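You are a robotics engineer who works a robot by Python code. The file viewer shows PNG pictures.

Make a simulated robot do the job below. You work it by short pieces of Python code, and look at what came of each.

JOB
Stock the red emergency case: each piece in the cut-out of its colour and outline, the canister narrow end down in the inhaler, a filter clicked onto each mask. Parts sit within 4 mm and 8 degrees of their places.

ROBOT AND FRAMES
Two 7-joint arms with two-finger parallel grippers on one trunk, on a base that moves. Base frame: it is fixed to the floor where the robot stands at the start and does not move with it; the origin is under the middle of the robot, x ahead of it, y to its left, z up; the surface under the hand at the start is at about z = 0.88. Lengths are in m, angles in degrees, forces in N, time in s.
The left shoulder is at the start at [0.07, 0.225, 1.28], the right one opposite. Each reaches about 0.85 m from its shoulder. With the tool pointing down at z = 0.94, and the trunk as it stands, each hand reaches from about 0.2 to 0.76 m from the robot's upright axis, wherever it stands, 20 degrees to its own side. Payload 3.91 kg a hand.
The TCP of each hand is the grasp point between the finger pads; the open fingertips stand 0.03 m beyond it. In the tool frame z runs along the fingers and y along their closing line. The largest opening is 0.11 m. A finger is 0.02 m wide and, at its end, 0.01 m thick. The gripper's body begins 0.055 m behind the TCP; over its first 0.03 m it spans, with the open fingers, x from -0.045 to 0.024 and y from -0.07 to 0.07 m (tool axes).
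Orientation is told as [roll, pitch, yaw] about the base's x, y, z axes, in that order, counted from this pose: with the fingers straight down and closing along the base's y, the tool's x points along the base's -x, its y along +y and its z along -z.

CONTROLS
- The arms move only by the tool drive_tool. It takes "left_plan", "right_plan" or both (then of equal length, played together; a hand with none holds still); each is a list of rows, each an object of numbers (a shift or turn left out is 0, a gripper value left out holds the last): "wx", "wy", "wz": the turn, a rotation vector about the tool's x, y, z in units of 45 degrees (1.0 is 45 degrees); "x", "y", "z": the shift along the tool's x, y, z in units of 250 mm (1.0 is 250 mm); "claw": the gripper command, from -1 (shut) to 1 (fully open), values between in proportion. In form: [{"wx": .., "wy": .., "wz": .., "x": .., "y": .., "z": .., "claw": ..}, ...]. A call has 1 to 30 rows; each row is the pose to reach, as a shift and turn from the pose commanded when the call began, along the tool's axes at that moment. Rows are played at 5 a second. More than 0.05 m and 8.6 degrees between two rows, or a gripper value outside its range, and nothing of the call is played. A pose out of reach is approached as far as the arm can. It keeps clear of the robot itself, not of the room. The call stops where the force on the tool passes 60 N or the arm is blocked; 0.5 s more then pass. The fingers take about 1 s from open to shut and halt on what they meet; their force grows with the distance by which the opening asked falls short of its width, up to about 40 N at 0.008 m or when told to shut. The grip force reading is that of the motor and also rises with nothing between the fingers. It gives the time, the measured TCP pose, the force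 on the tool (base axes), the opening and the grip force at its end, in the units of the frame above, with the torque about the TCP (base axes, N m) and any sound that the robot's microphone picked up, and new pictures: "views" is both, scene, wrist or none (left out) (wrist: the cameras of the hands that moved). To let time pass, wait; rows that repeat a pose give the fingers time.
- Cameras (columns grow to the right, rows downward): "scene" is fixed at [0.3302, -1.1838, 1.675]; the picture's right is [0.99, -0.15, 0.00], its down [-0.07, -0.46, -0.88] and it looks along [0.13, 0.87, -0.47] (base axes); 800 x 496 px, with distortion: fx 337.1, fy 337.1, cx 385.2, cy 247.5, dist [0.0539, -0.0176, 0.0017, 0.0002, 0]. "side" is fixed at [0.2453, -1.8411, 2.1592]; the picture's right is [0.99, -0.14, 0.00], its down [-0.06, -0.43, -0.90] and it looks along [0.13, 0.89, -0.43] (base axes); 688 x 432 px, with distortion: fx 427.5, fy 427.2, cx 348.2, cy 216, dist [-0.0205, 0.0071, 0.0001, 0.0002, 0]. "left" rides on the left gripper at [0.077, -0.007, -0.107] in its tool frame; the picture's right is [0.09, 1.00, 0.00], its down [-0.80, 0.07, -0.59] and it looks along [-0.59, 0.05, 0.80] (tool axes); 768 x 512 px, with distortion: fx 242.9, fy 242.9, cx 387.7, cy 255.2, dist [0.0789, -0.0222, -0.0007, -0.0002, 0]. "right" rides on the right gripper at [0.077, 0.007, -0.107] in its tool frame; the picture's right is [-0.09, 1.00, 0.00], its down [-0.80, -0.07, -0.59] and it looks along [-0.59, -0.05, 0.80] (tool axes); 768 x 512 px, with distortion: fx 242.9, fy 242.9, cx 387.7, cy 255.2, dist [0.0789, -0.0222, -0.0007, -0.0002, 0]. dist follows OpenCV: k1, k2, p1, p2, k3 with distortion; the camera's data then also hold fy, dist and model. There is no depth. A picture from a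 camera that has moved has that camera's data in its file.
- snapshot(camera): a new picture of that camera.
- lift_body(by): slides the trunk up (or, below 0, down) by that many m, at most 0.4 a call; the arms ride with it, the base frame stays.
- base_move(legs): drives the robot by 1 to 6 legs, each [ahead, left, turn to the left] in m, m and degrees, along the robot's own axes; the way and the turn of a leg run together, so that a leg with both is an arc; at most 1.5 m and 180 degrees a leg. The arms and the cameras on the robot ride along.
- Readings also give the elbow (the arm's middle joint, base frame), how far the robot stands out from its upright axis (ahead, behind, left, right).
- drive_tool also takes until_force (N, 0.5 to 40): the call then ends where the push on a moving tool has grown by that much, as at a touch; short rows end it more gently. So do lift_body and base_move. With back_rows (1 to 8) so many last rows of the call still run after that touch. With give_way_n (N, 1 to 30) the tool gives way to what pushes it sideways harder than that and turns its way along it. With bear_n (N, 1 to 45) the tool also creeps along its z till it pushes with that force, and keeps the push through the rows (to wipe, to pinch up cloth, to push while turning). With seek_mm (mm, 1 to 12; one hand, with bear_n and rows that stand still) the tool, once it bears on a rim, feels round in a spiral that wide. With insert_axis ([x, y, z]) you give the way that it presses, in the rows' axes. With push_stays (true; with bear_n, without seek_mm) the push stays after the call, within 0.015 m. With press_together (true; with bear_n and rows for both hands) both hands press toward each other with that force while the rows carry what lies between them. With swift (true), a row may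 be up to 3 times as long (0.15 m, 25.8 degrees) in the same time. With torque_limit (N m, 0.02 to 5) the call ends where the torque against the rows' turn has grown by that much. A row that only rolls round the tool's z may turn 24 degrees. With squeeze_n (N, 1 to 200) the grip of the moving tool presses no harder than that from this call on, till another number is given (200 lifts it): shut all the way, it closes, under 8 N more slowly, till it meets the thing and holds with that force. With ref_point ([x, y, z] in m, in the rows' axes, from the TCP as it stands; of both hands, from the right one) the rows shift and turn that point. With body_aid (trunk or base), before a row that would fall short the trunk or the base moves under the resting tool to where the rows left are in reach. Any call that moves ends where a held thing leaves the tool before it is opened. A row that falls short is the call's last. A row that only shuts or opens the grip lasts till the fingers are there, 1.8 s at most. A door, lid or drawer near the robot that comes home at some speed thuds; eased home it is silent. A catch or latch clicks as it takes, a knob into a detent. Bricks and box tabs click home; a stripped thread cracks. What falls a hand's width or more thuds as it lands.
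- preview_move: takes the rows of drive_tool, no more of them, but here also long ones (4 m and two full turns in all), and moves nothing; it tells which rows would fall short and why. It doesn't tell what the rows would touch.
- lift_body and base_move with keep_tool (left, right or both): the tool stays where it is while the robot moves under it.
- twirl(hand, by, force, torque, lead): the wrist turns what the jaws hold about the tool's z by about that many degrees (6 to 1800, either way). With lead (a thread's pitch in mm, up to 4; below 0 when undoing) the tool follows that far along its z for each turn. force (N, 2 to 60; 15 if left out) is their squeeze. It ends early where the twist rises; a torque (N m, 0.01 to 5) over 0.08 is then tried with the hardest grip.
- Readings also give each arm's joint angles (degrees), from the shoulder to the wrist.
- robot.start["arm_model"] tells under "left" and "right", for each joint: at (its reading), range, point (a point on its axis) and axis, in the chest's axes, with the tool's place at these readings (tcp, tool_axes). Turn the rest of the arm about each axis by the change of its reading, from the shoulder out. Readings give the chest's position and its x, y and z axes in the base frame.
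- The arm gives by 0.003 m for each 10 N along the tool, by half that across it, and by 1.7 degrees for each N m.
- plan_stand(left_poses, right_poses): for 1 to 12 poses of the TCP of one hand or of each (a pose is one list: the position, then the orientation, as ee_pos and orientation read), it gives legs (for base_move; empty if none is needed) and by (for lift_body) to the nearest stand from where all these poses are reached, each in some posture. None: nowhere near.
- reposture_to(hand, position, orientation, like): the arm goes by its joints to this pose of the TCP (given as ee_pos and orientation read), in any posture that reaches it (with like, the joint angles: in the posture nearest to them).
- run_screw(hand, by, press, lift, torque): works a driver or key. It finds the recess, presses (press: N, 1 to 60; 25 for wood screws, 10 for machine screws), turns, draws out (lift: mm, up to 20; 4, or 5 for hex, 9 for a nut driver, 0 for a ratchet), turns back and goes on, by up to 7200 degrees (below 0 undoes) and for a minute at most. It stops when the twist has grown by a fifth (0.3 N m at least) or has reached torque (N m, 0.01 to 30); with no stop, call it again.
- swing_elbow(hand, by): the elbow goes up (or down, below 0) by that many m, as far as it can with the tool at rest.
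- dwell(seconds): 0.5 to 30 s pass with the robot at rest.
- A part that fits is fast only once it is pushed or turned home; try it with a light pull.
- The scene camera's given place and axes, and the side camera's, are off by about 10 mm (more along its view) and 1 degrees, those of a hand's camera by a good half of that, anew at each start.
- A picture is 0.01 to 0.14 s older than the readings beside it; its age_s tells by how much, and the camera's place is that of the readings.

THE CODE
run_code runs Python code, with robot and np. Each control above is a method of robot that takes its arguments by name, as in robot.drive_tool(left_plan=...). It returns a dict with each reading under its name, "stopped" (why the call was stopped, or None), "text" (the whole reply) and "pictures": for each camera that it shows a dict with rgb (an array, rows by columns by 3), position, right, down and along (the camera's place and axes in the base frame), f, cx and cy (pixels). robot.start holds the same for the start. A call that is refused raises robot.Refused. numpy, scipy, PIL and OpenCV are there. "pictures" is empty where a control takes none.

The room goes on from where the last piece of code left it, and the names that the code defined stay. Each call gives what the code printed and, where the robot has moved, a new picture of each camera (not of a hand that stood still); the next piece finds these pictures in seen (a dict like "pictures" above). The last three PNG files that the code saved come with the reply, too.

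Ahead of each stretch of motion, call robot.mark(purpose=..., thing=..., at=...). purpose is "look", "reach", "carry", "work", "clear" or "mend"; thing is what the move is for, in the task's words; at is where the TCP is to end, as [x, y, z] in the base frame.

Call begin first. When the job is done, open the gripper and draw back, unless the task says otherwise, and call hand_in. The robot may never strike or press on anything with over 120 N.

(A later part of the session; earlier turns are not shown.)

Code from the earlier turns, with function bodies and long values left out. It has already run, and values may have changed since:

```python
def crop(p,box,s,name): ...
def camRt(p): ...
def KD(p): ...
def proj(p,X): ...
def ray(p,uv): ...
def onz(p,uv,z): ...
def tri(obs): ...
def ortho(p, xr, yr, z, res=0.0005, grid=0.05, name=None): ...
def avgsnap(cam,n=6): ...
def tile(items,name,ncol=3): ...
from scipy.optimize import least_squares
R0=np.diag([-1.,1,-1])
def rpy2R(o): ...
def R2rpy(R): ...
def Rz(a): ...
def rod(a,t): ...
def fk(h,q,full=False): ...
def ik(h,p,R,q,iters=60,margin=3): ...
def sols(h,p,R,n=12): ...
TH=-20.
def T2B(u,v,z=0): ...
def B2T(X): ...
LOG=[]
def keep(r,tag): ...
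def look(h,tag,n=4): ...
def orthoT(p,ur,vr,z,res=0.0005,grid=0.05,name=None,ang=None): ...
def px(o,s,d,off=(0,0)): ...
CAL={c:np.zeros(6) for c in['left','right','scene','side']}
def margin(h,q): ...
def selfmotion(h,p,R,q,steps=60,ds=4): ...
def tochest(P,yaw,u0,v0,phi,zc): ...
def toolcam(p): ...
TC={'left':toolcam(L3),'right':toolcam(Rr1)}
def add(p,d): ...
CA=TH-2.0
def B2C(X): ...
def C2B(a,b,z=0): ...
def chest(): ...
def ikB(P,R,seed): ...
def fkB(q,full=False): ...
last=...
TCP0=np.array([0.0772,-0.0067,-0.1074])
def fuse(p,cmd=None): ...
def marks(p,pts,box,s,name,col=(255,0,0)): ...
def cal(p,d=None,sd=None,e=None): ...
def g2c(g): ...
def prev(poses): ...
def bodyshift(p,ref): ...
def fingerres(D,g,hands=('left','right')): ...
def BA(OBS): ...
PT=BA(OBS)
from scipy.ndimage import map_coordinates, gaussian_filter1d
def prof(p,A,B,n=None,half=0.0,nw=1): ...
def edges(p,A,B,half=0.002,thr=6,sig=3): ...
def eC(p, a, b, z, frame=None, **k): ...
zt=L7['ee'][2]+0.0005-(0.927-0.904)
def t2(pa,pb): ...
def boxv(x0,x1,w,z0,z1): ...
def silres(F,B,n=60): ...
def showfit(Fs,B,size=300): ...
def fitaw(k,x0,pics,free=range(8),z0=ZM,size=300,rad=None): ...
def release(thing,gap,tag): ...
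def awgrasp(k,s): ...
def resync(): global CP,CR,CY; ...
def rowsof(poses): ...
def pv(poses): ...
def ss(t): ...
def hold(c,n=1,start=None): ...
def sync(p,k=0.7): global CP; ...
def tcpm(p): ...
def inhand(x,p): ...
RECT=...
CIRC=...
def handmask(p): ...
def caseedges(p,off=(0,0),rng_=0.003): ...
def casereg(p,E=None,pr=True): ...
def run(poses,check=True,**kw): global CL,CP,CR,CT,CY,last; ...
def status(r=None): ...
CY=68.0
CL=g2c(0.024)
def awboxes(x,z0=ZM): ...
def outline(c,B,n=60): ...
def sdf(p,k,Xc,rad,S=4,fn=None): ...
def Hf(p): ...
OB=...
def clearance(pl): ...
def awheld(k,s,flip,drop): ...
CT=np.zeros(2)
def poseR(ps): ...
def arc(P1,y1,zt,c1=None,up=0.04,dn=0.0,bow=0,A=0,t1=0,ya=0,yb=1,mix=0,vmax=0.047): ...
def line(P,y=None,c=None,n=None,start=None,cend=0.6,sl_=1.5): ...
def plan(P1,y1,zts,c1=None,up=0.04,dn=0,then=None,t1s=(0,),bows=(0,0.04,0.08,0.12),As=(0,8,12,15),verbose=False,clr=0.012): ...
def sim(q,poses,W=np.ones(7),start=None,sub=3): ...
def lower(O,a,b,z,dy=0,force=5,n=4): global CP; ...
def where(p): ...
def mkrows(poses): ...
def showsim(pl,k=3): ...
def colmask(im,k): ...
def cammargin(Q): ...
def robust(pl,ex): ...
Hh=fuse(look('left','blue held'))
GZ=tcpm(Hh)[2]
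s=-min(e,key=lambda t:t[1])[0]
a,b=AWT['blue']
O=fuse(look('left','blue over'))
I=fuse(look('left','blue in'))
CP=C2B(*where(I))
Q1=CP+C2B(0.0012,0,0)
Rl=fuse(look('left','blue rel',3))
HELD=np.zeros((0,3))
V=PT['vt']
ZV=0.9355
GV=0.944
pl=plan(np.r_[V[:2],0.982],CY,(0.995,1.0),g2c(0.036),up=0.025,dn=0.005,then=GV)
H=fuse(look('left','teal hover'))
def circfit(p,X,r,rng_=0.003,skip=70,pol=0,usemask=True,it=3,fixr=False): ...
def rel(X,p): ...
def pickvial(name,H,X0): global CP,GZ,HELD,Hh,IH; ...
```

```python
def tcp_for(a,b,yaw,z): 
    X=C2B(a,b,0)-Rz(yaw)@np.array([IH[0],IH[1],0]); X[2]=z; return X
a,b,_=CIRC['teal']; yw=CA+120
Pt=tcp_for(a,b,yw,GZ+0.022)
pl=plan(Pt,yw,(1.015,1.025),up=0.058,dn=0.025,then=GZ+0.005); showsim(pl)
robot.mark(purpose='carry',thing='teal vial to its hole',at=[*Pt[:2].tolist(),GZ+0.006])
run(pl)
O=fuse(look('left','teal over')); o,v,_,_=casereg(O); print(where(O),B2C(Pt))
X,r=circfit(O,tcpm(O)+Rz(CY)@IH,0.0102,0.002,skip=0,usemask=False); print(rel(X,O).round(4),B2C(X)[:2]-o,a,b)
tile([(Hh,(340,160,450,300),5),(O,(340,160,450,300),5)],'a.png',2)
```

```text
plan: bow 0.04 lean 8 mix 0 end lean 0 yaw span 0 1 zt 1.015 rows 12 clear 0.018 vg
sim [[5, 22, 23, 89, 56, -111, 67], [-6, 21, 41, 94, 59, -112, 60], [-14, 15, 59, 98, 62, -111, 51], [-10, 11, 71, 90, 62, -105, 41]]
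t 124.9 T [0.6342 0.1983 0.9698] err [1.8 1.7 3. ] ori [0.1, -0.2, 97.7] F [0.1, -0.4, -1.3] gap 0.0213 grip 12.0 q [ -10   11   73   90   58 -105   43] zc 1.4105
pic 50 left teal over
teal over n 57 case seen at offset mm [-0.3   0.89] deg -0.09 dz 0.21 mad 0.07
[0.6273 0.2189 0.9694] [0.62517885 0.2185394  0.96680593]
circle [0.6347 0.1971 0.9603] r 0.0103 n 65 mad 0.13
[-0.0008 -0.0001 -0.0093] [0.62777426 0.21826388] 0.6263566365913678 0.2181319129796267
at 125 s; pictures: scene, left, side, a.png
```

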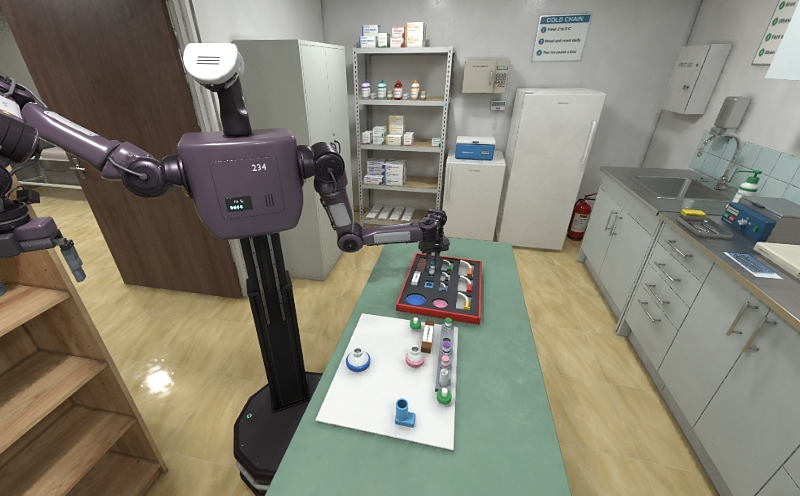

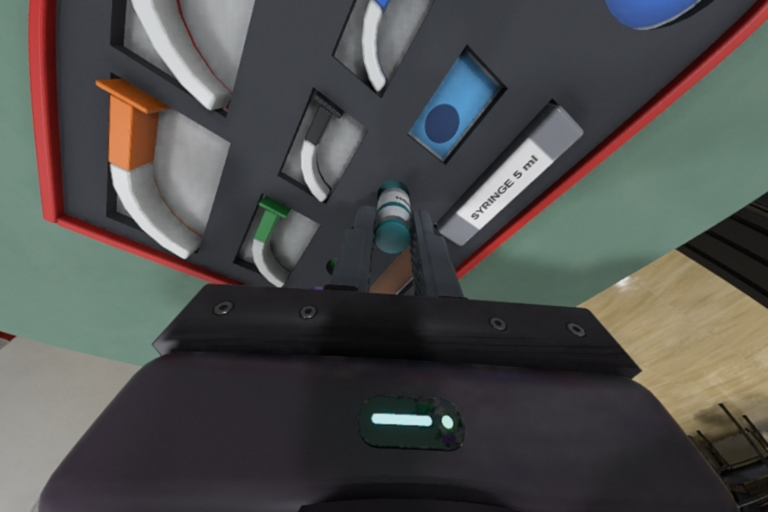

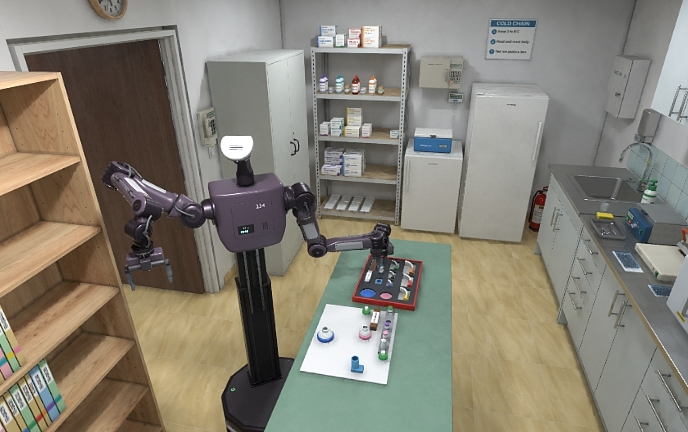

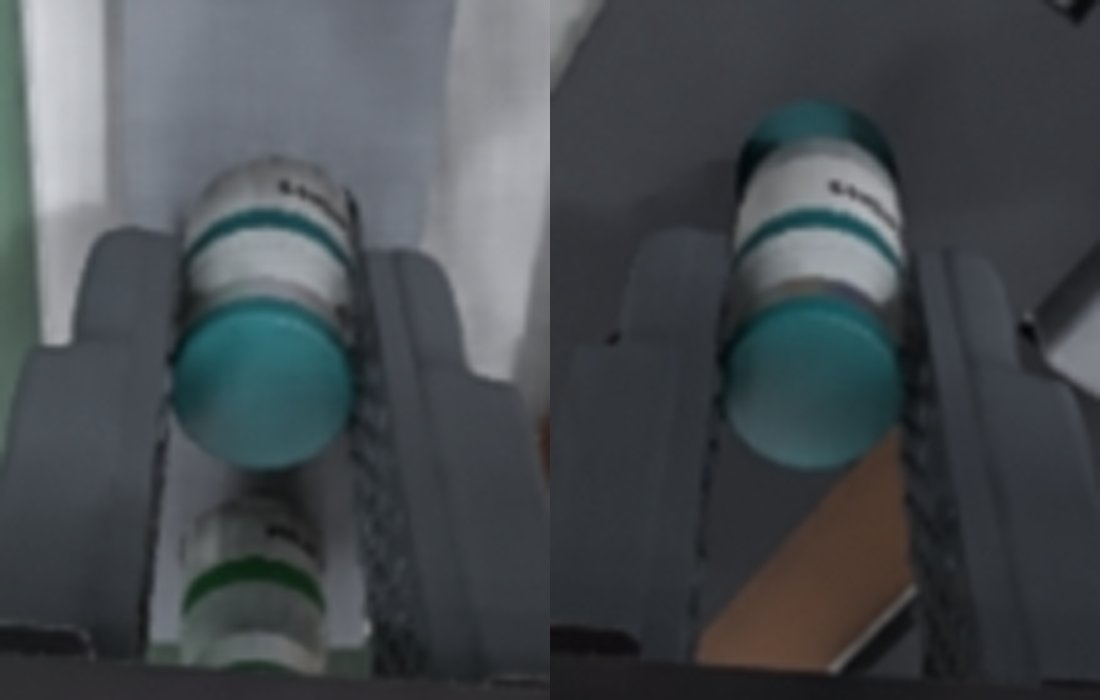

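```python
Rct=np.mean([np.array([toolcam(p)[k] for k in('right','down','along')]) for p in LOG if p['hand']=='left'],0); u_,_,v_=np.linalg.svd(Rct); Rct=u_@v_
TC['left']['right'],TC['left']['down'],TC['left']['along']=Rct
def toolR(p): return camRt(p)[0].T@Rct
def tcpm(p): return p['position']-toolR(p)@TCP0
def rel(X,p): return (X-tcpm(p))@toolR(p)@R0
def tray(uv,x=None,z=None):
    c,d=ray(cal(TC['left'],CAL['left'],None,np.zeros(6)),uv); d=d[0]
    return c+d*((x-c[0])/d[0] if x is not None else (z-c[2])/d[2])
print('bottom',tray([340+(816-550)/5-.5,160+138/5-.5],x=0.0008+0.0108),GZ)
IH=rel(X,O); print(IH)
DR=np.array([0.0010,-0.0004])
T_=B2C(tcp_for(a,b,CY,0))
st=lower(O,T_[0]+DR[0],T_[1]+DR[1],GZ+0.002,n=5,force=4)
I=fuse(look('left','teal in')); print(where(I),T_)
crop(I,(320,140,480,310),4,'a.png')
```

```text
bottom [ 0.0116     -0.00051657  0.05787837] 0.9448059286397822
[-0.00095357 -0.00042001 -0.00938766]
shift mm [-0.5 -0.5] z meas 0.9695
t 126.5 T [0.6347 0.1972 0.9493] err [1.  0.8 0. ] ori [0.0, 0.0, 97.7] F [0.1, 1.0, -0.2] gap 0.021 grip 12.2 q [  -6   10   74   88   58 -100   41] zc 1.4102
    ["stopped in row 5 (left hand): the force on the tool changed by as much as was asked; the commanded pose now lies on the row's line, as far along as the tool got"]
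pic 51 left teal in
[0.6271 0.2185 0.9505] [0.62551611 0.21874772 0.        ]
at 126 s; pictures: scene, left, side, a.png
```

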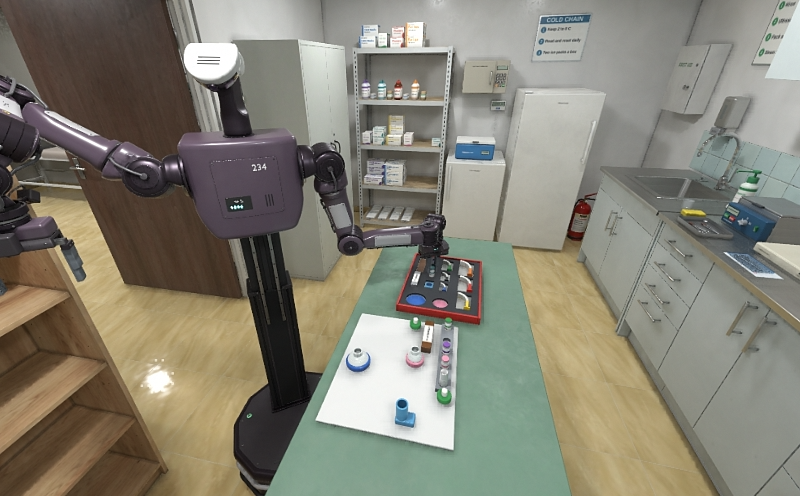

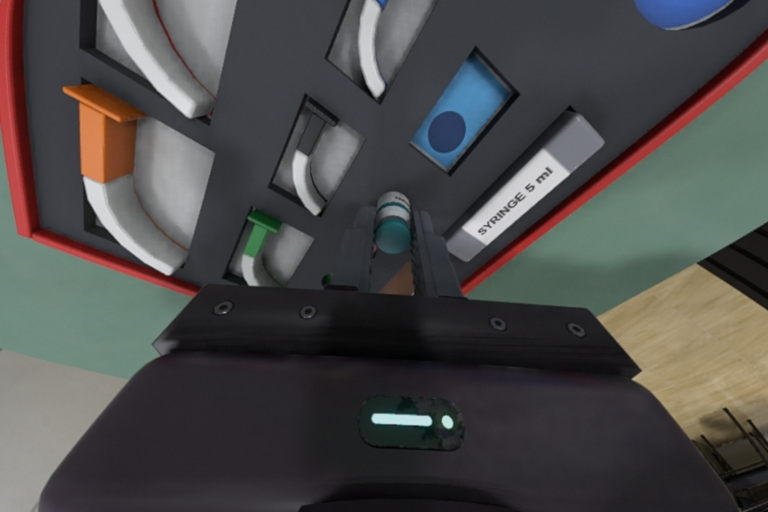

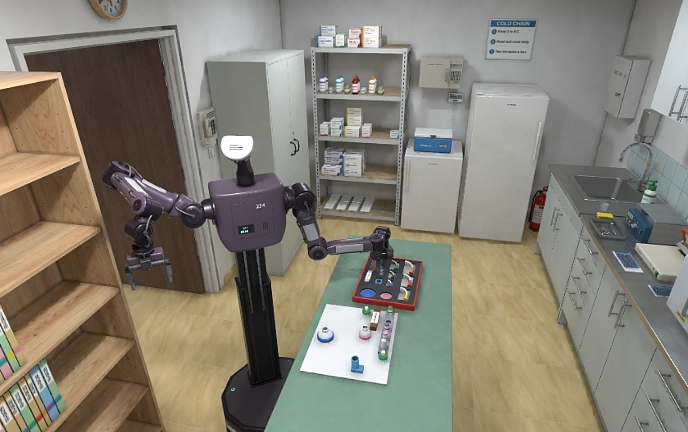

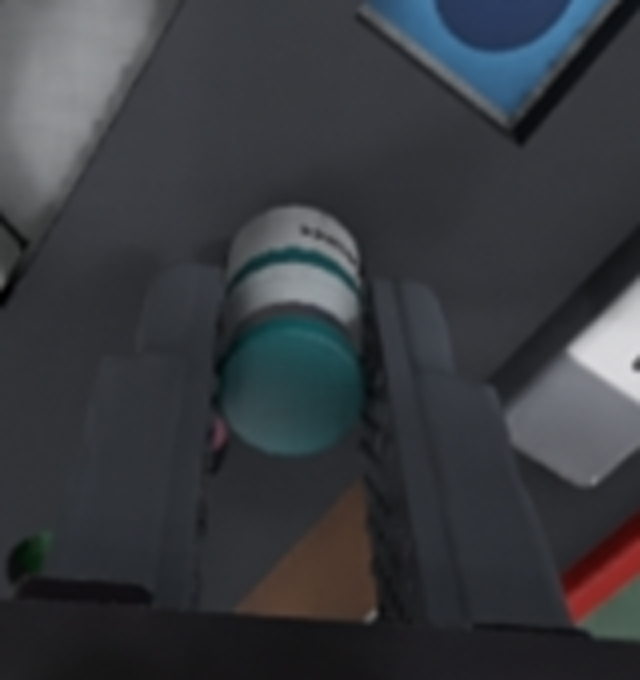

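```python
CP=C2B(*where(I))
Rl=release('teal vial',0.031,'teal rel'); HELD=np.zeros((0,3))
z0=last['chest position'][2]
last=robot.lift_body(by=0.032); CP=CP+[0,0,0.032]; status(); print(last['trunk travel left (down, up)'])
OB['vt']=(C2B(*CIRC['teal'][:2])[:2],0.011,0.942)
for zz in(0.906,0.909):
  for p in(H,Hh): print(zz,p['tag'],eC(p,(0.64,-0.2),(0.69,-0.2),zz,T2B,thr=12),eC(p,(0.655,-0.24),(0.655,-0.11),zz,T2B,thr=20))
tile([(I,(340,160,450,300),5),(Rl,(340,160,450,300),5)],'a.png',2)
```

```text
t 127.2 T [0.6348 0.1972 0.9506] err [0.5 0.7 0.1] ori [0.0, -0.1, 97.7] F [0.6, -1.2, 0.4] gap 0.0308 grip 0.1 q [  -6   10   74   87   58 -100   41] zc 1.4113
pic 52 left teal rel
t 128.2 T [0.6341 0.1967 0.9817] err [-0.3  0.2 -0.8] ori [0.0, -0.1, 97.7] F [0.4, 0.1, 0.3] gap 0.0308 grip 0.0 q [  -6   10   74   87   58 -100   41] zc 1.4424
[-0.938, 0.002]
0.906 teal hover [(0.6447, -69), (0.6747, 14), (0.6794, 26), (0.6852, 33)] [(-0.2337, 21), (-0.2329, 22), (-0.2236, -63), (-0.2219, -32), (-0.2199, 72), (-0.2189, -71), (-0.1965, 77), (-0.1908, -34), (-0.1895, 20), (-0.1868, 27), (-0.1853, -24), (-0.1839, 27), (-0.1826, -23), (-0.1808, 29), (-0.1771, -29), (-0.1712, -22), (-0.1696, 25), (-0.1597, 27), (-0.1581, -21), (-0.1529, 20), (-0.1512, -28), (-0.1493, 30), (-0.147, -26), (-0.1458, 20), (-0.1401, 26), (-0.1381, -25), (-0.1362, 28), (-0.134, -20), (-0.132, 20), (-0.1291, -26), (-0.1223, -21), (-0.1201, -20)]
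0.906 teal held [(0.6432, -88), (0.6735, 12), (0.6797, 36), (0.6856, 33)] [(-0.2332, 36), (-0.2236, -52), (-0.2217, -38), (-0.2196, 54), (-0.2187, -45), (-0.1958, 128), (-0.1901, -92), (-0.1889, 89), (-0.1877, -78), (-0.1863, 81), (-0.1848, -91), (-0.1835, 90), (-0.1819, -76), (-0.1806, 78), (-0.1769, -72), (-0.1755, 46), (-0.1742, -41), (-0.1729, 64), (-0.1707, -54), (-0.1691, 57), (-0.1641, -31), (-0.1606, -32), (-0.1592, 65), (-0.1578, -38), (-0.1559, 21), (-0.1534, -23), (-0.152, 30), (-0.1504, -39), (-0.1486, 39), (-0.1464, -53), (-0.1451, 26), (-0.1439, -28), (-0.1426, 36), (-0.1409, -37), (-0.1392, 28), (-0.1374, -30), (-0.1357, 55), (-0.1331, -64), (-0.1312, 50), (-0.1286, -48), (-0.1265, 20), (-0.1235, 28), (-0.1187, -69)]
0.909 teal hover [(0.6459, -67), (0.6756, 14), (0.68, 25), (0.6858, 32)] [(-0.2328, 29), (-0.2237, -61), (-0.2222, -30), (-0.2203, 67), (-0.2192, -65), (-0.1972, 77), (-0.1242, -20), (-0.1219, -34)]
0.909 teal held [(0.6449, -90), (0.6733, -10), (0.6747, 13), (0.6806, 38), (0.6865, 33)] [(-0.2329, 36), (-0.2236, -54), (-0.222, -35), (-0.22, 51), (-0.2191, -43), (-0.1967, 128), (-0.1911, -51), (-0.1899, 49), (-0.1887, -43), (-0.1874, 47), (-0.1859, -50), (-0.1846, 50), (-0.1831, -44), (-0.1818, 44), (-0.1779, -40), (-0.1745, 31), (-0.1724, -24), (-0.17, 25), (-0.1657, -21), (-0.1608, 36), (-0.1593, -21), (-0.154, 23), (-0.1524, -29), (-0.1504, 32), (-0.1483, -33), (-0.1414, 25), (-0.1395, -28), (-0.1378, 30), (-0.1353, -34), (-0.1334, 28), (-0.1308, -30), (-0.1212, -73)]
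at 128 s; pictures: scene, right, left, side, a.png
```

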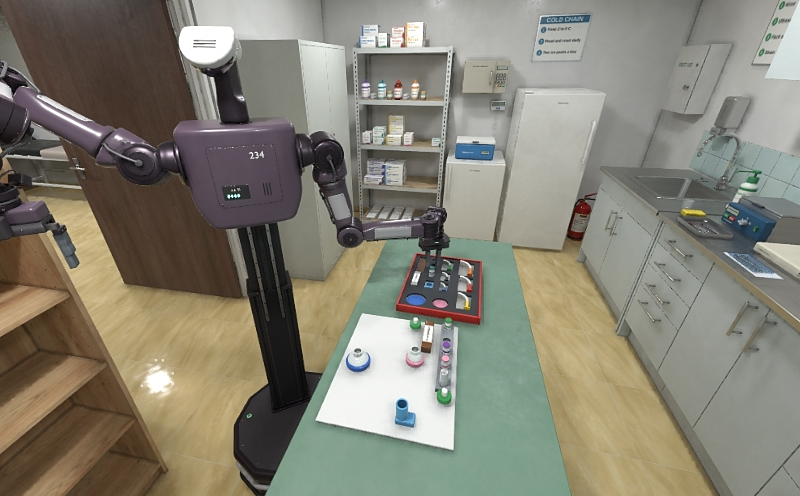

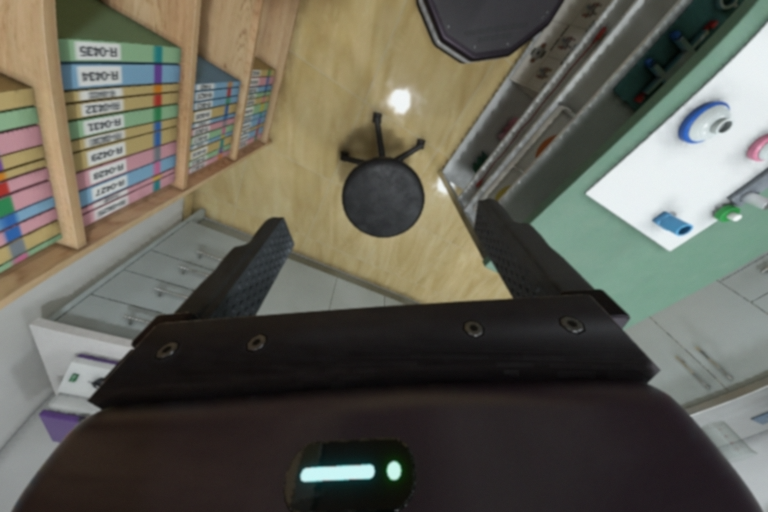

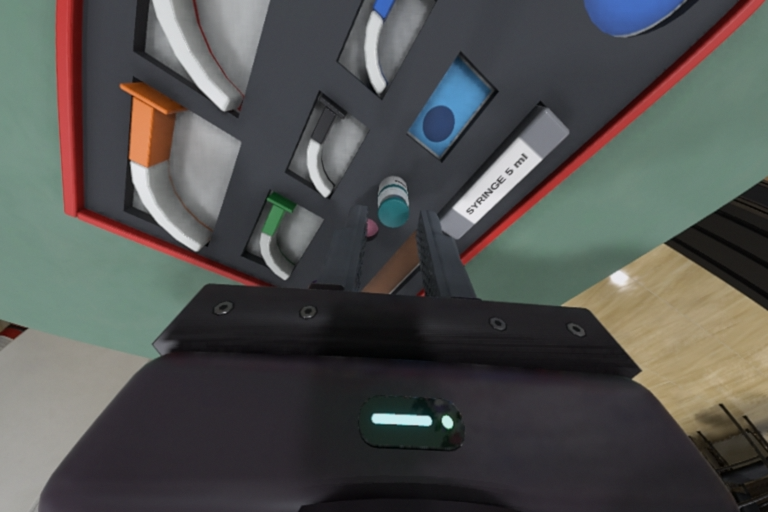

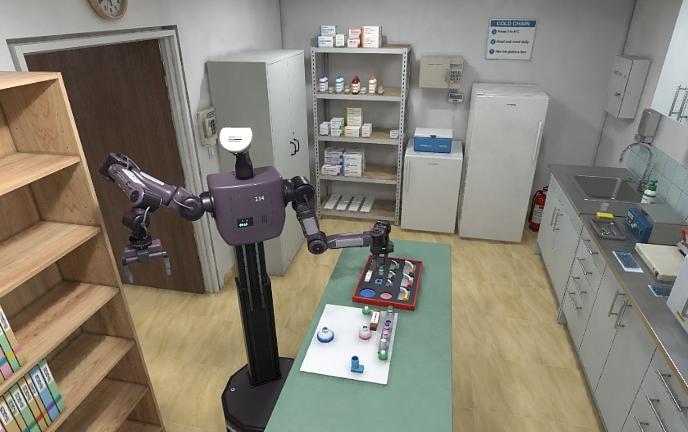

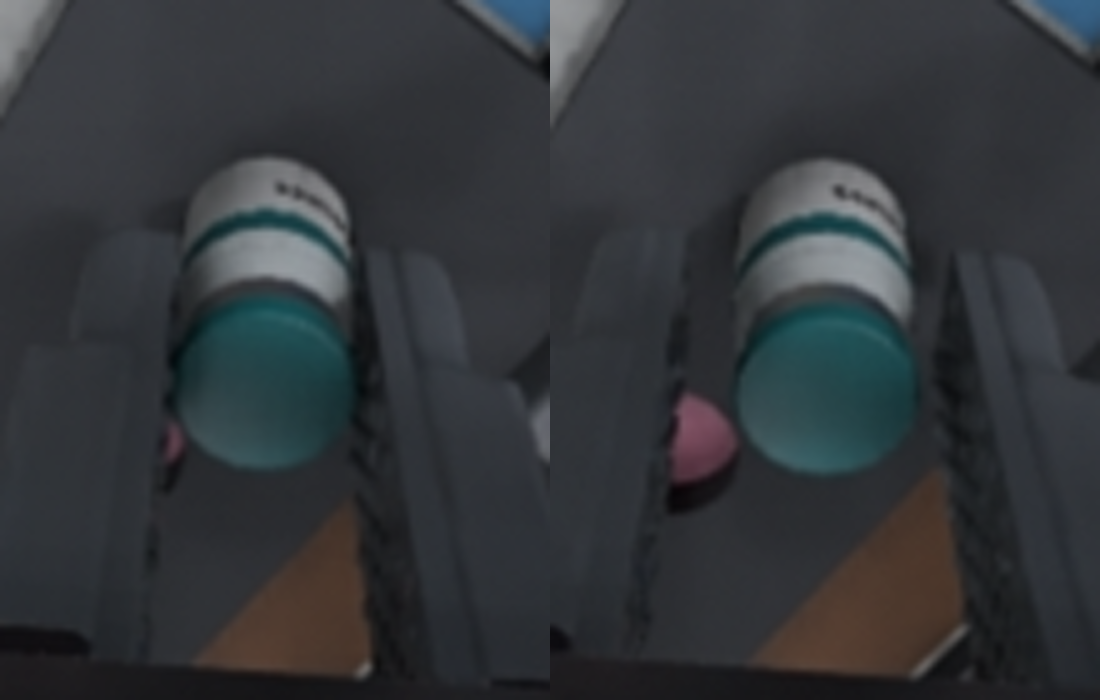

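```python
G=T2B(0.660,-0.160); y=TH+90
pl=plan(G+[0,0,0.958],y,(0.995,1.005),g2c(0.043),up=0.005,dn=0.025,then=0.93,clr=0.008); showsim(pl)
robot.mark(purpose='reach',thing='brown syringe pack',at=(G+[0,0,0.93]).tolist())
run(pl)
H=fuse(look('left','brown hover')); f=Hf(H)
for aa in(-0.055,-0.032): print(aa,eC(H,(aa,-0.02),(aa,0.02),0.909,f,half=0.001,thr=12))
print(eC(H,(-0.07,0.009),(0.07,0.009),0.909,f,half=0.001,thr=14))
```

```text
plan: bow 0 lean 0 mix 0 end lean 0 yaw span 0 1 zt 0.995 rows 10 clear 0.011 vt
sim [[-9, 9, 69, 92, 59, -104, 44], [-12, 7, 47, 100, 61, -105, 55], [-7, 11, 26, 99, 59, -105, 67], [2, 6, 21, 88, 57, -96, 67]]
t 131.3 T [ 0.6581 -0.1612  0.9609] err [-1.9 -1.2  2.9] ori [0.1, 0.1, 69.9] F [0.4, -0.6, -0.9] gap 0.0454 grip 0.0 q [  2   6  22  90  56 -96  68] zc 1.4423
pic 53 left brown hover
-0.055 [(-0.0195, -29), (-0.0157, -31), (0.0137, 61)]
-0.032 [(-0.0196, -21), (-0.0151, 80), (0.0024, 12), (0.0137, -65)]
[(-0.0629, -53), (-0.0614, -43), (-0.0596, 48), (-0.0585, -47), (-0.0366, 133), (0.0389, -49)]
at 131 s; pictures: scene, left, side
```

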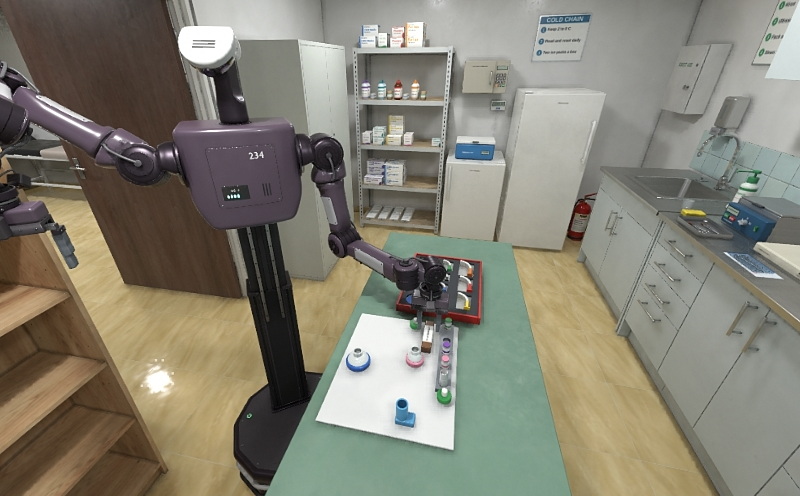

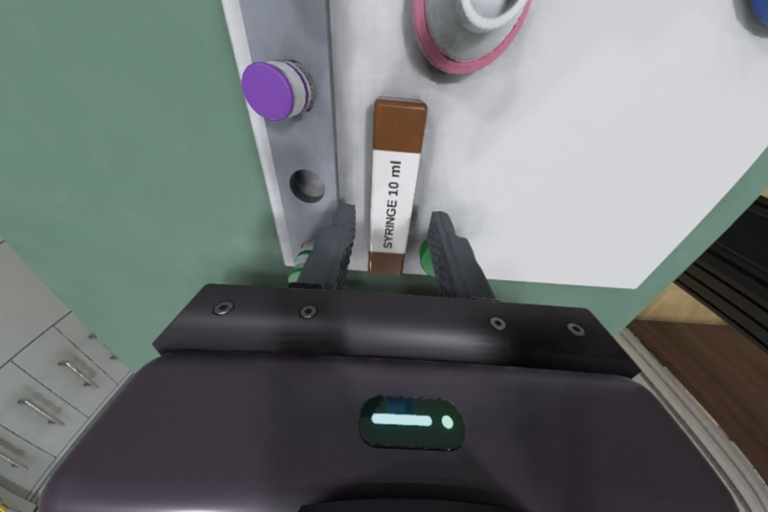

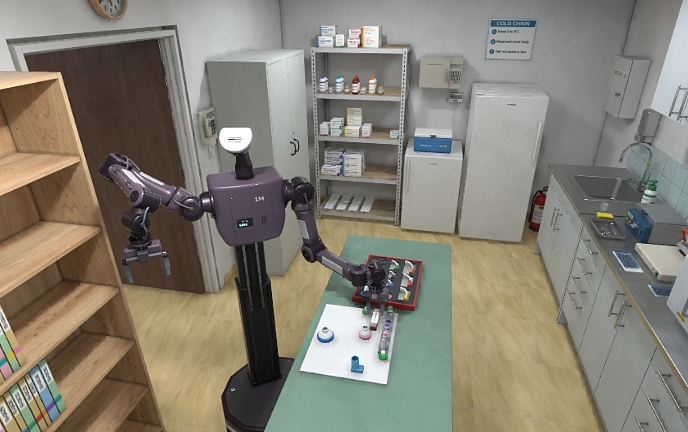

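```python
CP=CP+0.8*(tcpm(H)-CP)
pl=line(f(0.001,-0.0008,0.930),n=2); pl+=hold(-1,start=pl[-1]); run(pl)
Hh=fuse(look('left','brown held')); sync(Hh,0.5); GZ=tcpm(Hh)[2]
e=eC(Hh,(-0.07,0.009),(0.05,0.009),0.909,Hf(Hh),half=0.001,thr=14); print(e,GZ)
s=0.5*(max(e,key=lambda t:t[1])[0]+[t for t in e if t[0]>0.03 and t[1]<0][0][0]); print(s); assert abs(s)<0.004 and 0.026<last['left_finger_gap']<0.031
a0,a1,b0,b1=RECT['brown']; a,b=(a0+a1)/2,(b0+b1)/2
HELD=np.array([[x,y,GZ-0.885] for x in np.linspace(-.063,.063,7) for y in(-.015,.015)])
Pt=C2B(a,b-s,GZ+0.024)
pl=plan(Pt,CA+90,(1.0,1.01),up=0.05,dn=0.025,then=GZ+0.005,t1s=(0,4)); showsim(pl)
robot.mark(purpose='carry',thing='brown syringe pack to its cut-out',at=[*Pt[:2].tolist(),GZ+0.006])
run(pl)
O=fuse(look('left','brown over')); o,v,_,_=casereg(O); print(where(O),a,b-s)
zt=tcpm(O)[2]-GZ+0.909
print(eC(O,(0.565,0.22),(0.565,0.35),zt,half=0.001,thr=14),eC(O,(0.55,0.268),(0.60,0.268),zt,half=0.001,thr=14),eC(O,(0.55,0.245),(0.60,0.245),zt,half=0.001,thr=8))
```

```text
t 135.1 T [ 0.6577 -0.1602  0.9291] err [-1.2  0.2 -0.9] ori [-0.1, 0.4, 69.9] F [1.4, 1.5, 2.6] gap 0.0292 grip 11.8 q [  5   1  28  85  53 -88  64] zc 1.443
pic 54 left brown held
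sync mm [-0.8  0.1 -1.4]
[(-0.0637, -46), (-0.0622, -50), (-0.0601, 101), (-0.0593, -92), (-0.037, 120), (0.0389, -40)] 0.9288317559788563
0.0009499999999999995
Traceback (most recent call last):
  File "code79", line 10, in <module>
    pl=plan(Pt,CA+90,(1.0,1.01),up=0.05,dn=0.025,then=GZ+0.005,t1s=(0,4)); showsim(pl)
  File "code51", line 65, in plan
    raise RuntimeError('no plan')
RuntimeError: no plan
at 135 s; pictures: scene, left, side
```

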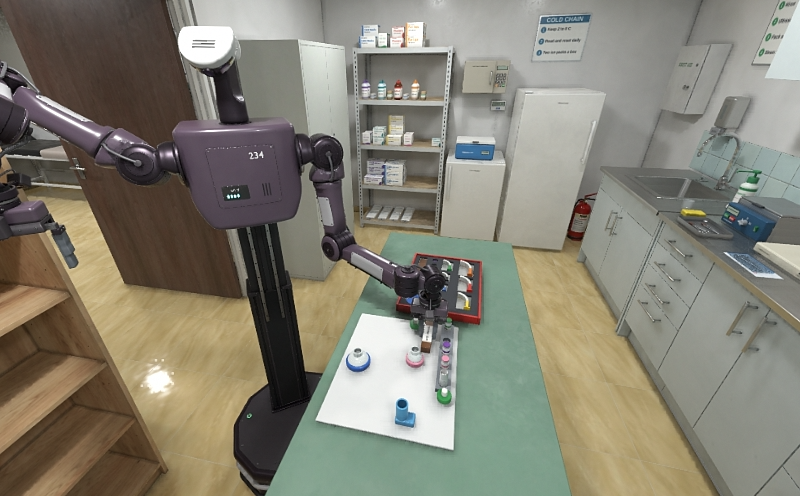

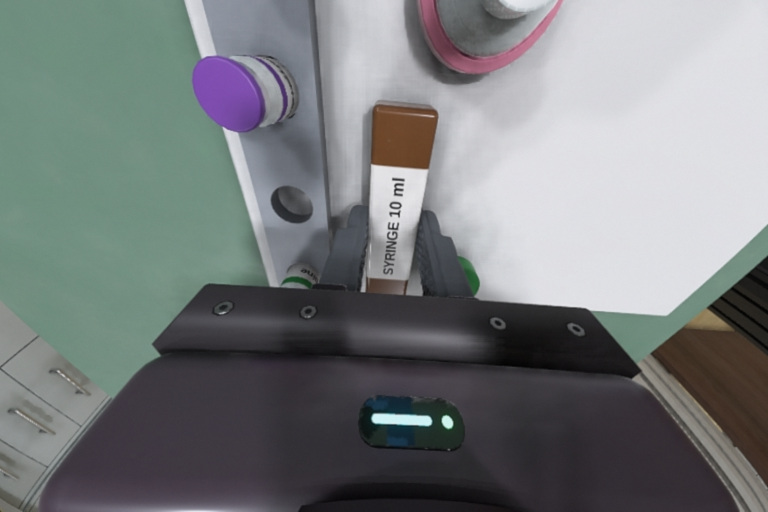

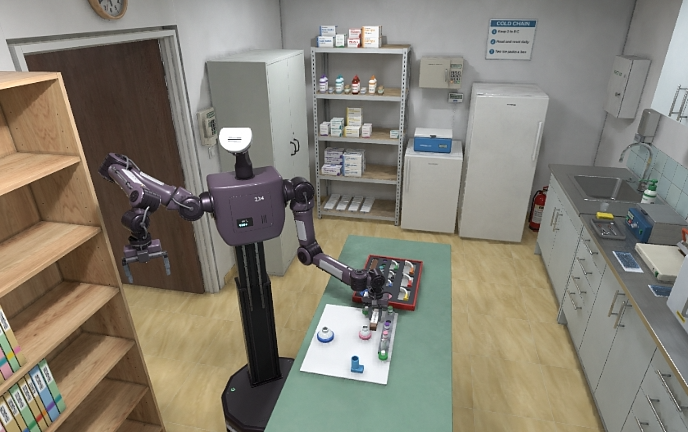

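```python
for bow,A,mix,t1 in((0,0,0,0),(0,8,0,0),(0,12,0,4),(0.04,12,1,4)):
    pl=arc(Pt,CA+90,1.0,None,0.05,0.025,bow,A,t1,0,1,mix); print(bow,A,mix,len(pl),clearance(pl),clearance(pl[1:2]),(robust(pl,[]) or 'ok')[:200]); showsim(pl,2)
```

```text
0 0 0 13 (np.float64(0.011120156113311967), 'f1') (np.float64(0.011120156113311967), 'f1') camera
sim [[2, 5, 22, 88, 56, -95, 67], [-7, 11, 24, 101, 57, -105, 65], [-13, 6, 38, 105, 57, -105, 52], [-14, 2, 53, 105, 55, -105, 38], [-11, 2, 70, 101, 52, -104, 23], [-8, 7, 85, 92, 47, -102, 11], [-2, 10, 94, 82, 44, -92, 5]]
0 8 0 13 (np.float64(0.011122805699883775), 'f1') (np.float64(0.011122805699883775), 'f1') camera
sim [[2, 5, 22, 88, 56, -95, 67], [-7, 10, 24, 101, 57, -104, 65], [-13, 3, 39, 107, 57, -100, 50], [-11, -5, 56, 110, 55, -95, 33], [-5, -5, 74, 107, 51, -92, 19], [-5, 3, 88, 96, 45, -96, 11], [-2, 9, 95, 82, 41, -92, 8]]
0 12 0 13 (np.float64(0.011124032292502535), 'f1') (np.float64(0.011124032292502535), 'f1') ok
sim [[2, 5, 22, 88, 56, -95, 67], [-8, 10, 24, 101, 58, -104, 65], [-12, 1, 40, 108, 58, -98, 49], [-7, -9, 60, 112, 54, -89, 30], [0, -9, 79, 110, 46, -85, 17], [0, -1, 92, 101, 40, -87, 11], [0, 7, 97, 86, 37, -88, 9]]
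0.04 12 1 13 (np.float64(0.004388182151978448), 'vt') (np.float64(0.01247379135444002), 'f1') ok
sim [[2, 6, 22, 88, 56, -95, 67], [-5, 12, 25, 97, 56, -105, 65], [-11, 13, 34, 98, 54, -104, 58], [-17, 12, 44, 99, 53, -102, 50], [-19, 7, 57, 99, 51, -97, 38], [-13, 3, 77, 96, 44, -93, 23], [-3, 7, 93, 85, 37, -89, 13]]
at 135 s; pictures: scene, side
```

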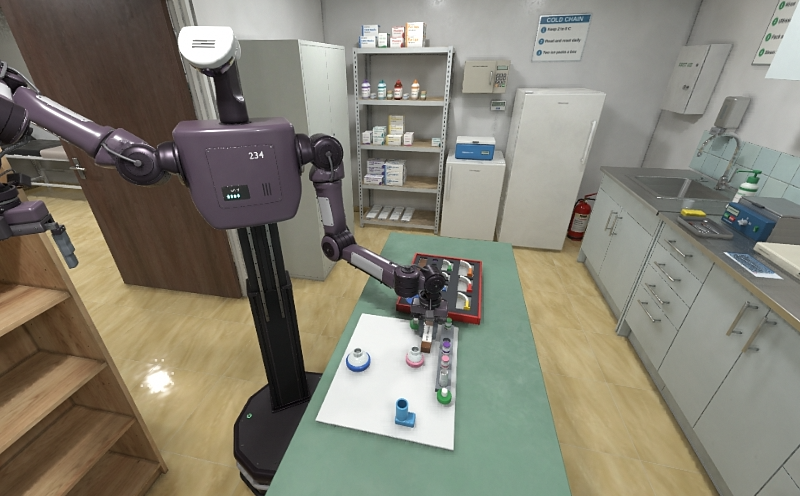

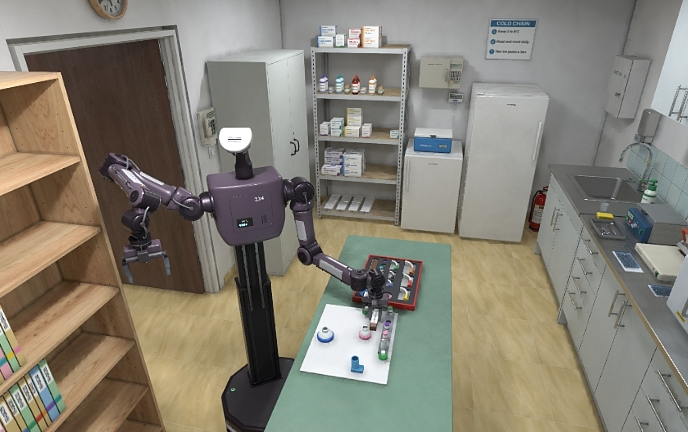

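```python
pl=plan(Pt,CA+90,(1.0,),up=0.05,dn=0.025,then=GZ+0.005,t1s=(0,2.5),clr=0.009); showsim(pl)
robot.mark(purpose='carry',thing='brown syringe pack to its cut-out',at=[*Pt[:2].tolist(),GZ+0.006])
run(pl)
O=fuse(look('left','brown over')); o,v,_,_=casereg(O); print(where(O),a,b-s)
tile([(Hh,(340,80,470,300),3),(O,(340,80,470,300),3)],'a.png',2)
```

```text
plan: bow 0 lean 15 mix 0.5 end lean 0 yaw span 0 1 zt 1.0 rows 14 clear 0.011 f1
sim [[-2, 11, 18, 95, 57, -103, 70], [-16, 7, 32, 108, 58, -100, 57], [-19, -4, 51, 111, 55, -87, 40], [-8, -3, 81, 103, 41, -87, 22], [-2, 8, 96, 83, 34, -92, 14]]
t 138.4 T [0.5868 0.2791 0.9501] err [ 3.2  2.5 -2.7] ori [-0.1, 0.2, 67.9] F [0.0, 0.1, 0.3] gap 0.0292 grip 11.8 q [ -2   9  97  82  32 -92  14] zc 1.4419
pic 55 left brown over
brown over n 67 case seen at offset mm [1.14 0.05] deg 0.0 dz -0.7 mad 0.13
[0.575  0.2983 0.9502] 0.5736348405782983 0.2968210025380283
at 138 s; pictures: scene, left, side, a.png
```

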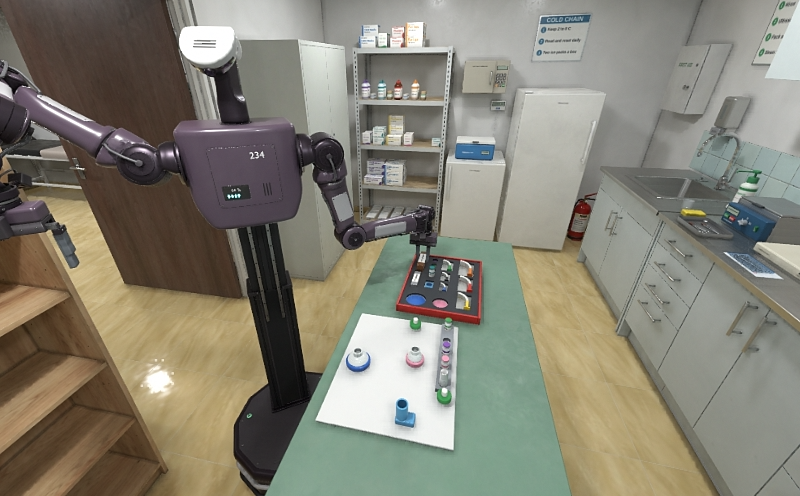

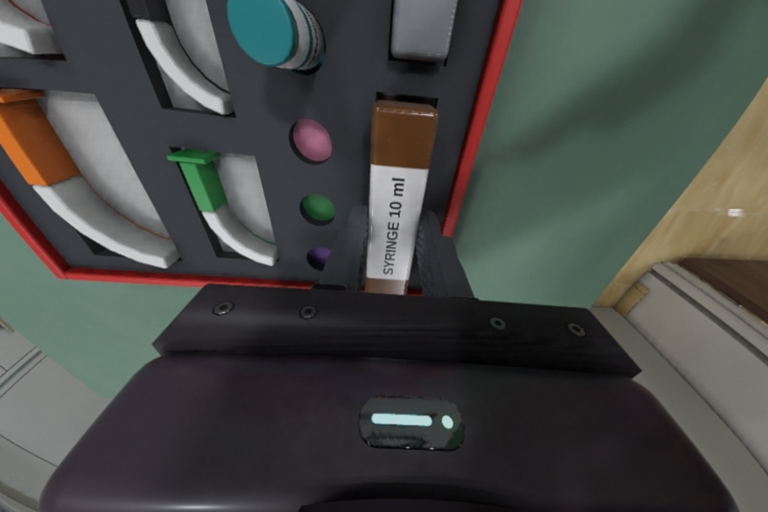

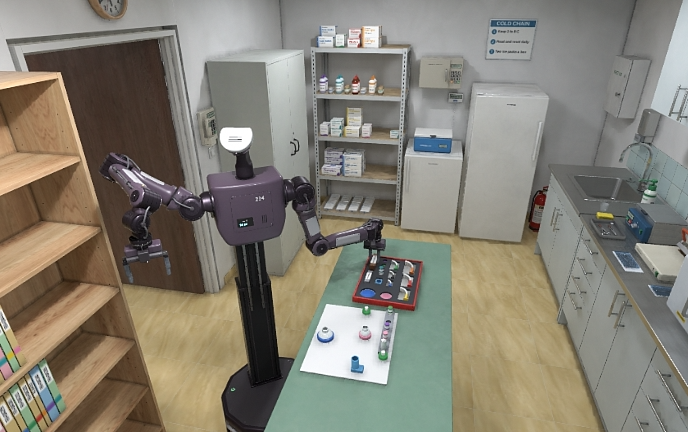

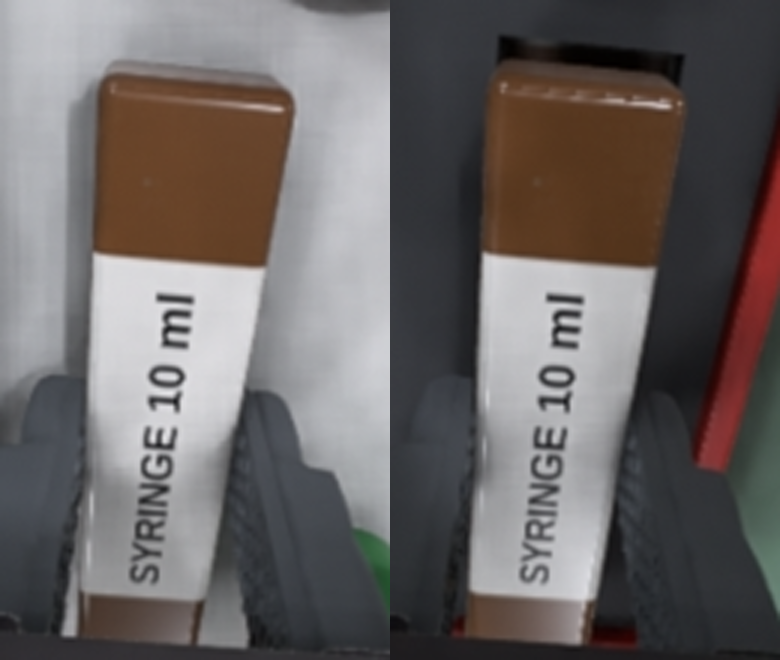

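```python
zt=tcpm(O)[2]-GZ+0.909
print(eC(O,(0.57,0.225),(0.57,0.245),zt,half=0.002,thr=8),eC(O,(0.55,0.268),(0.60,0.268),zt,half=0.001,thr=14),eC(O,(0.55,0.332),(0.60,0.332),zt,half=0.001,thr=14),o)
st=lower(O,a+0.0001,b-s,GZ+0.0045,n=4,force=4)
I=fuse(look('left','brown in')); print(where(I),(a,b-s,GZ+0.0058))
crop(I,(300,70,500,310),4,'a.png')
```

```text
[(0.2254, 8), (0.2321, -39), (0.2345, 58), (0.2363, -4), (0.238, 69), (0.2389, -92)] [(0.5614, 114), (0.5729, -68), (0.5794, 74), (0.5909, -125)] [(0.5614, 88), (0.5636, 34), (0.5731, -58), (0.5745, 51), (0.5761, -51), (0.5794, 51), (0.5909, -83), (0.5934, -15)] [1.13894566e-03 4.80364671e-05]
shift mm [-1.3 -1.5] z meas 0.9502
t 139.6 T [0.5832 0.2763 0.9337] err [-0.6 -0.3  0.4] ori [-0.1, 0.1, 68.0] F [-0.2, 0.0, 0.0] gap 0.0292 grip 11.9 q [ -1   9  98  80  32 -90  13] zc 1.4419
pic 56 left brown in
[0.5734 0.2962 0.9346] (0.5736348405782983, 0.2968210025380283, np.float64(0.9346317559788563))
at 140 s; pictures: scene, left, side, a.png
```

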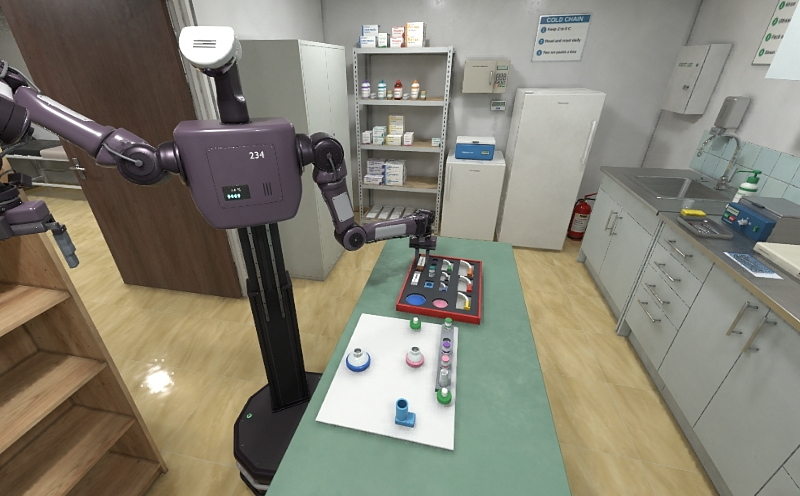

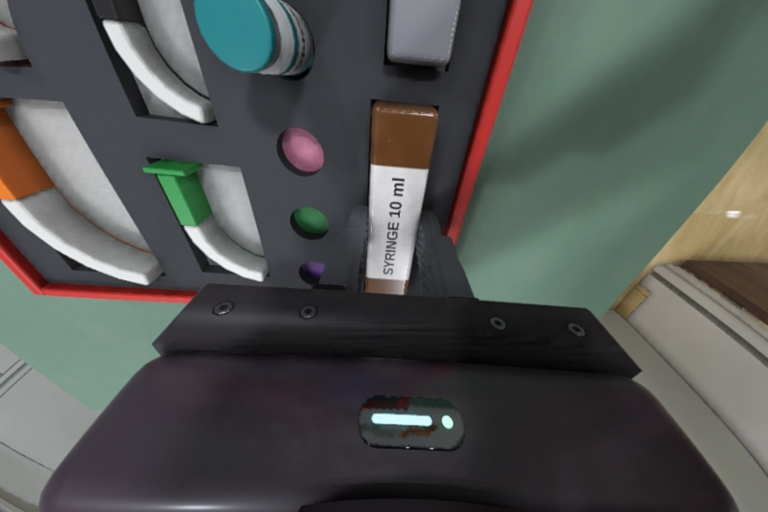

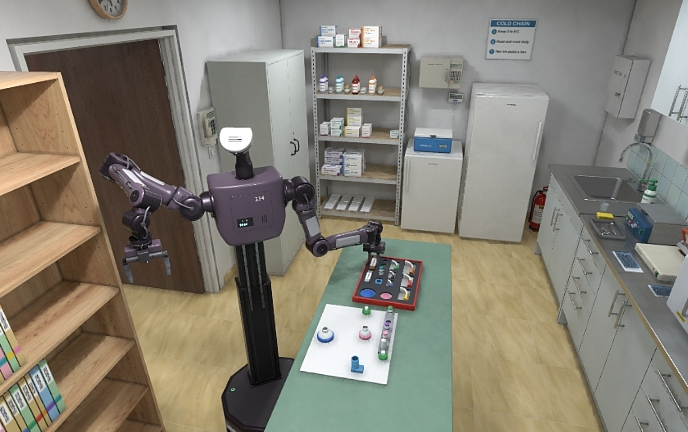

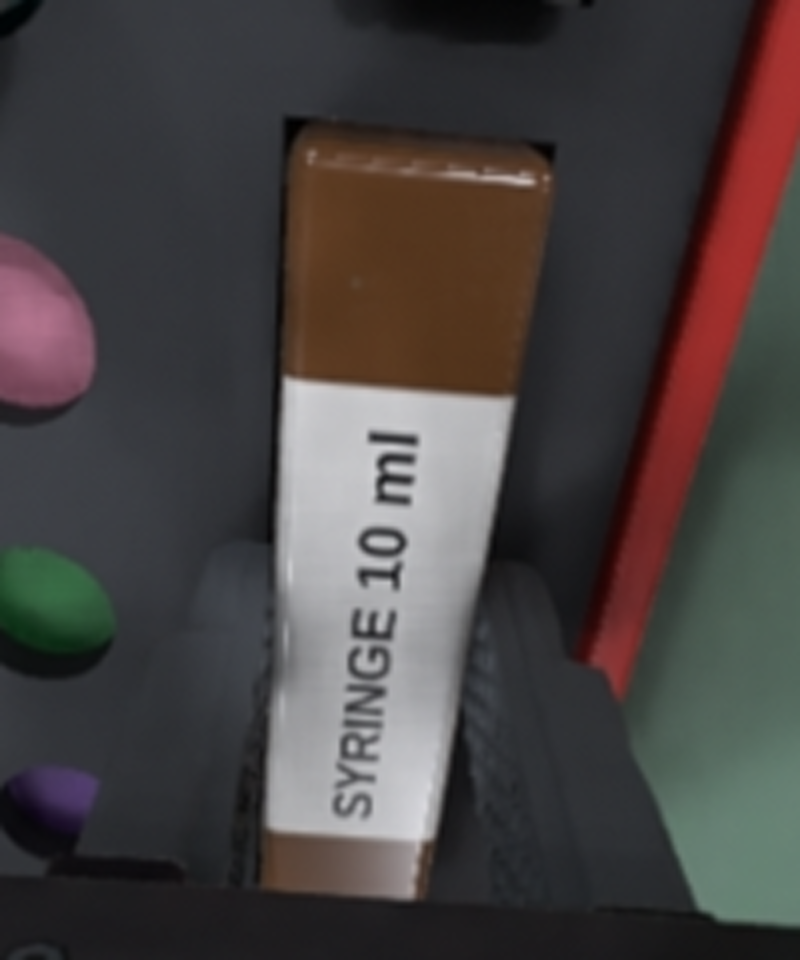

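```python
CP=C2B(*where(I))
Rl=release('brown syringe pack',0.038,'brown rel'); HELD=np.zeros((0,3))
YV=CA+112
def govial(key,thing,up=0.025):
    global H,V
    V=PT[key]+T2B(0.0015,0,0); OB.pop(key)
    pl=plan(np.r_[V[:2],0.980],YV,(0.995,1.005),g2c(0.036),up=up,dn=0.008,then=GV,clr=0.009); showsim(pl)
    robot.mark(purpose='reach',thing=thing,at=[*V[:2].tolist(),GV])
    run(pl); H=fuse(look('left',thing+' hover'))
govial('vpu','purple vial')
tile([(I,(340,80,470,300),3),(Rl,(340,80,470,300),3)],'a.png',2)
pickvial('purple',H,V)
```

```text
t 140.8 T [0.5845 0.2771 0.9348] err [1.1 1.1 0.2] ori [0.0, 0.1, 68.0] F [0.6, -0.7, 0.2] gap 0.0385 grip 0.0 q [ -1   9  98  80  32 -89  13] zc 1.4419
pic 57 left brown rel
plan: bow 0 lean 0 mix 0 end lean 0 yaw span 0 1 zt 0.995 rows 14 clear 0.018 vt
sim [[-6, 5, 88, 93, 37, -100, 20], [-9, 1, 65, 102, 45, -102, 41], [-8, 6, 42, 100, 51, -103, 64], [3, 13, 24, 89, 54, -102, 83], [18, 11, 18, 73, 54, -95, 92]]
t 144.0 T [ 0.7199 -0.2231  0.9818] err [ 0.1 -0.8  1.8] ori [0.0, 0.0, 89.8] F [-0.5, -0.2, 0.0] gap 0.0378 grip 0.1 q [ 17  11  18  74  54 -96  91] zc 1.4414
pic 58 left purple vial hover
circle [ 0.7194 -0.2222  0.9355] r 0.0104 n 44 mad 0.06
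t 146.8 T [ 0.7206 -0.2228  0.9451] err [ 1.2 -0.6  1.1] ori [0.1, 0.1, 89.8] F [-0.2, 1.0, 1.3] gap 0.0211 grip 12.2 q [ 20   6  25  68  51 -87  89] zc 1.4414
pic 59 left purple held
sync mm [ 2.  -0.9  0.9]
circle [ 0.7216 -0.2215  0.9355] r 0.0112 n 70 mad 0.37
in hand [ 0.0015 -0.0005 -0.0093]
at 147 s; pictures: scene, left, side, a.png
```

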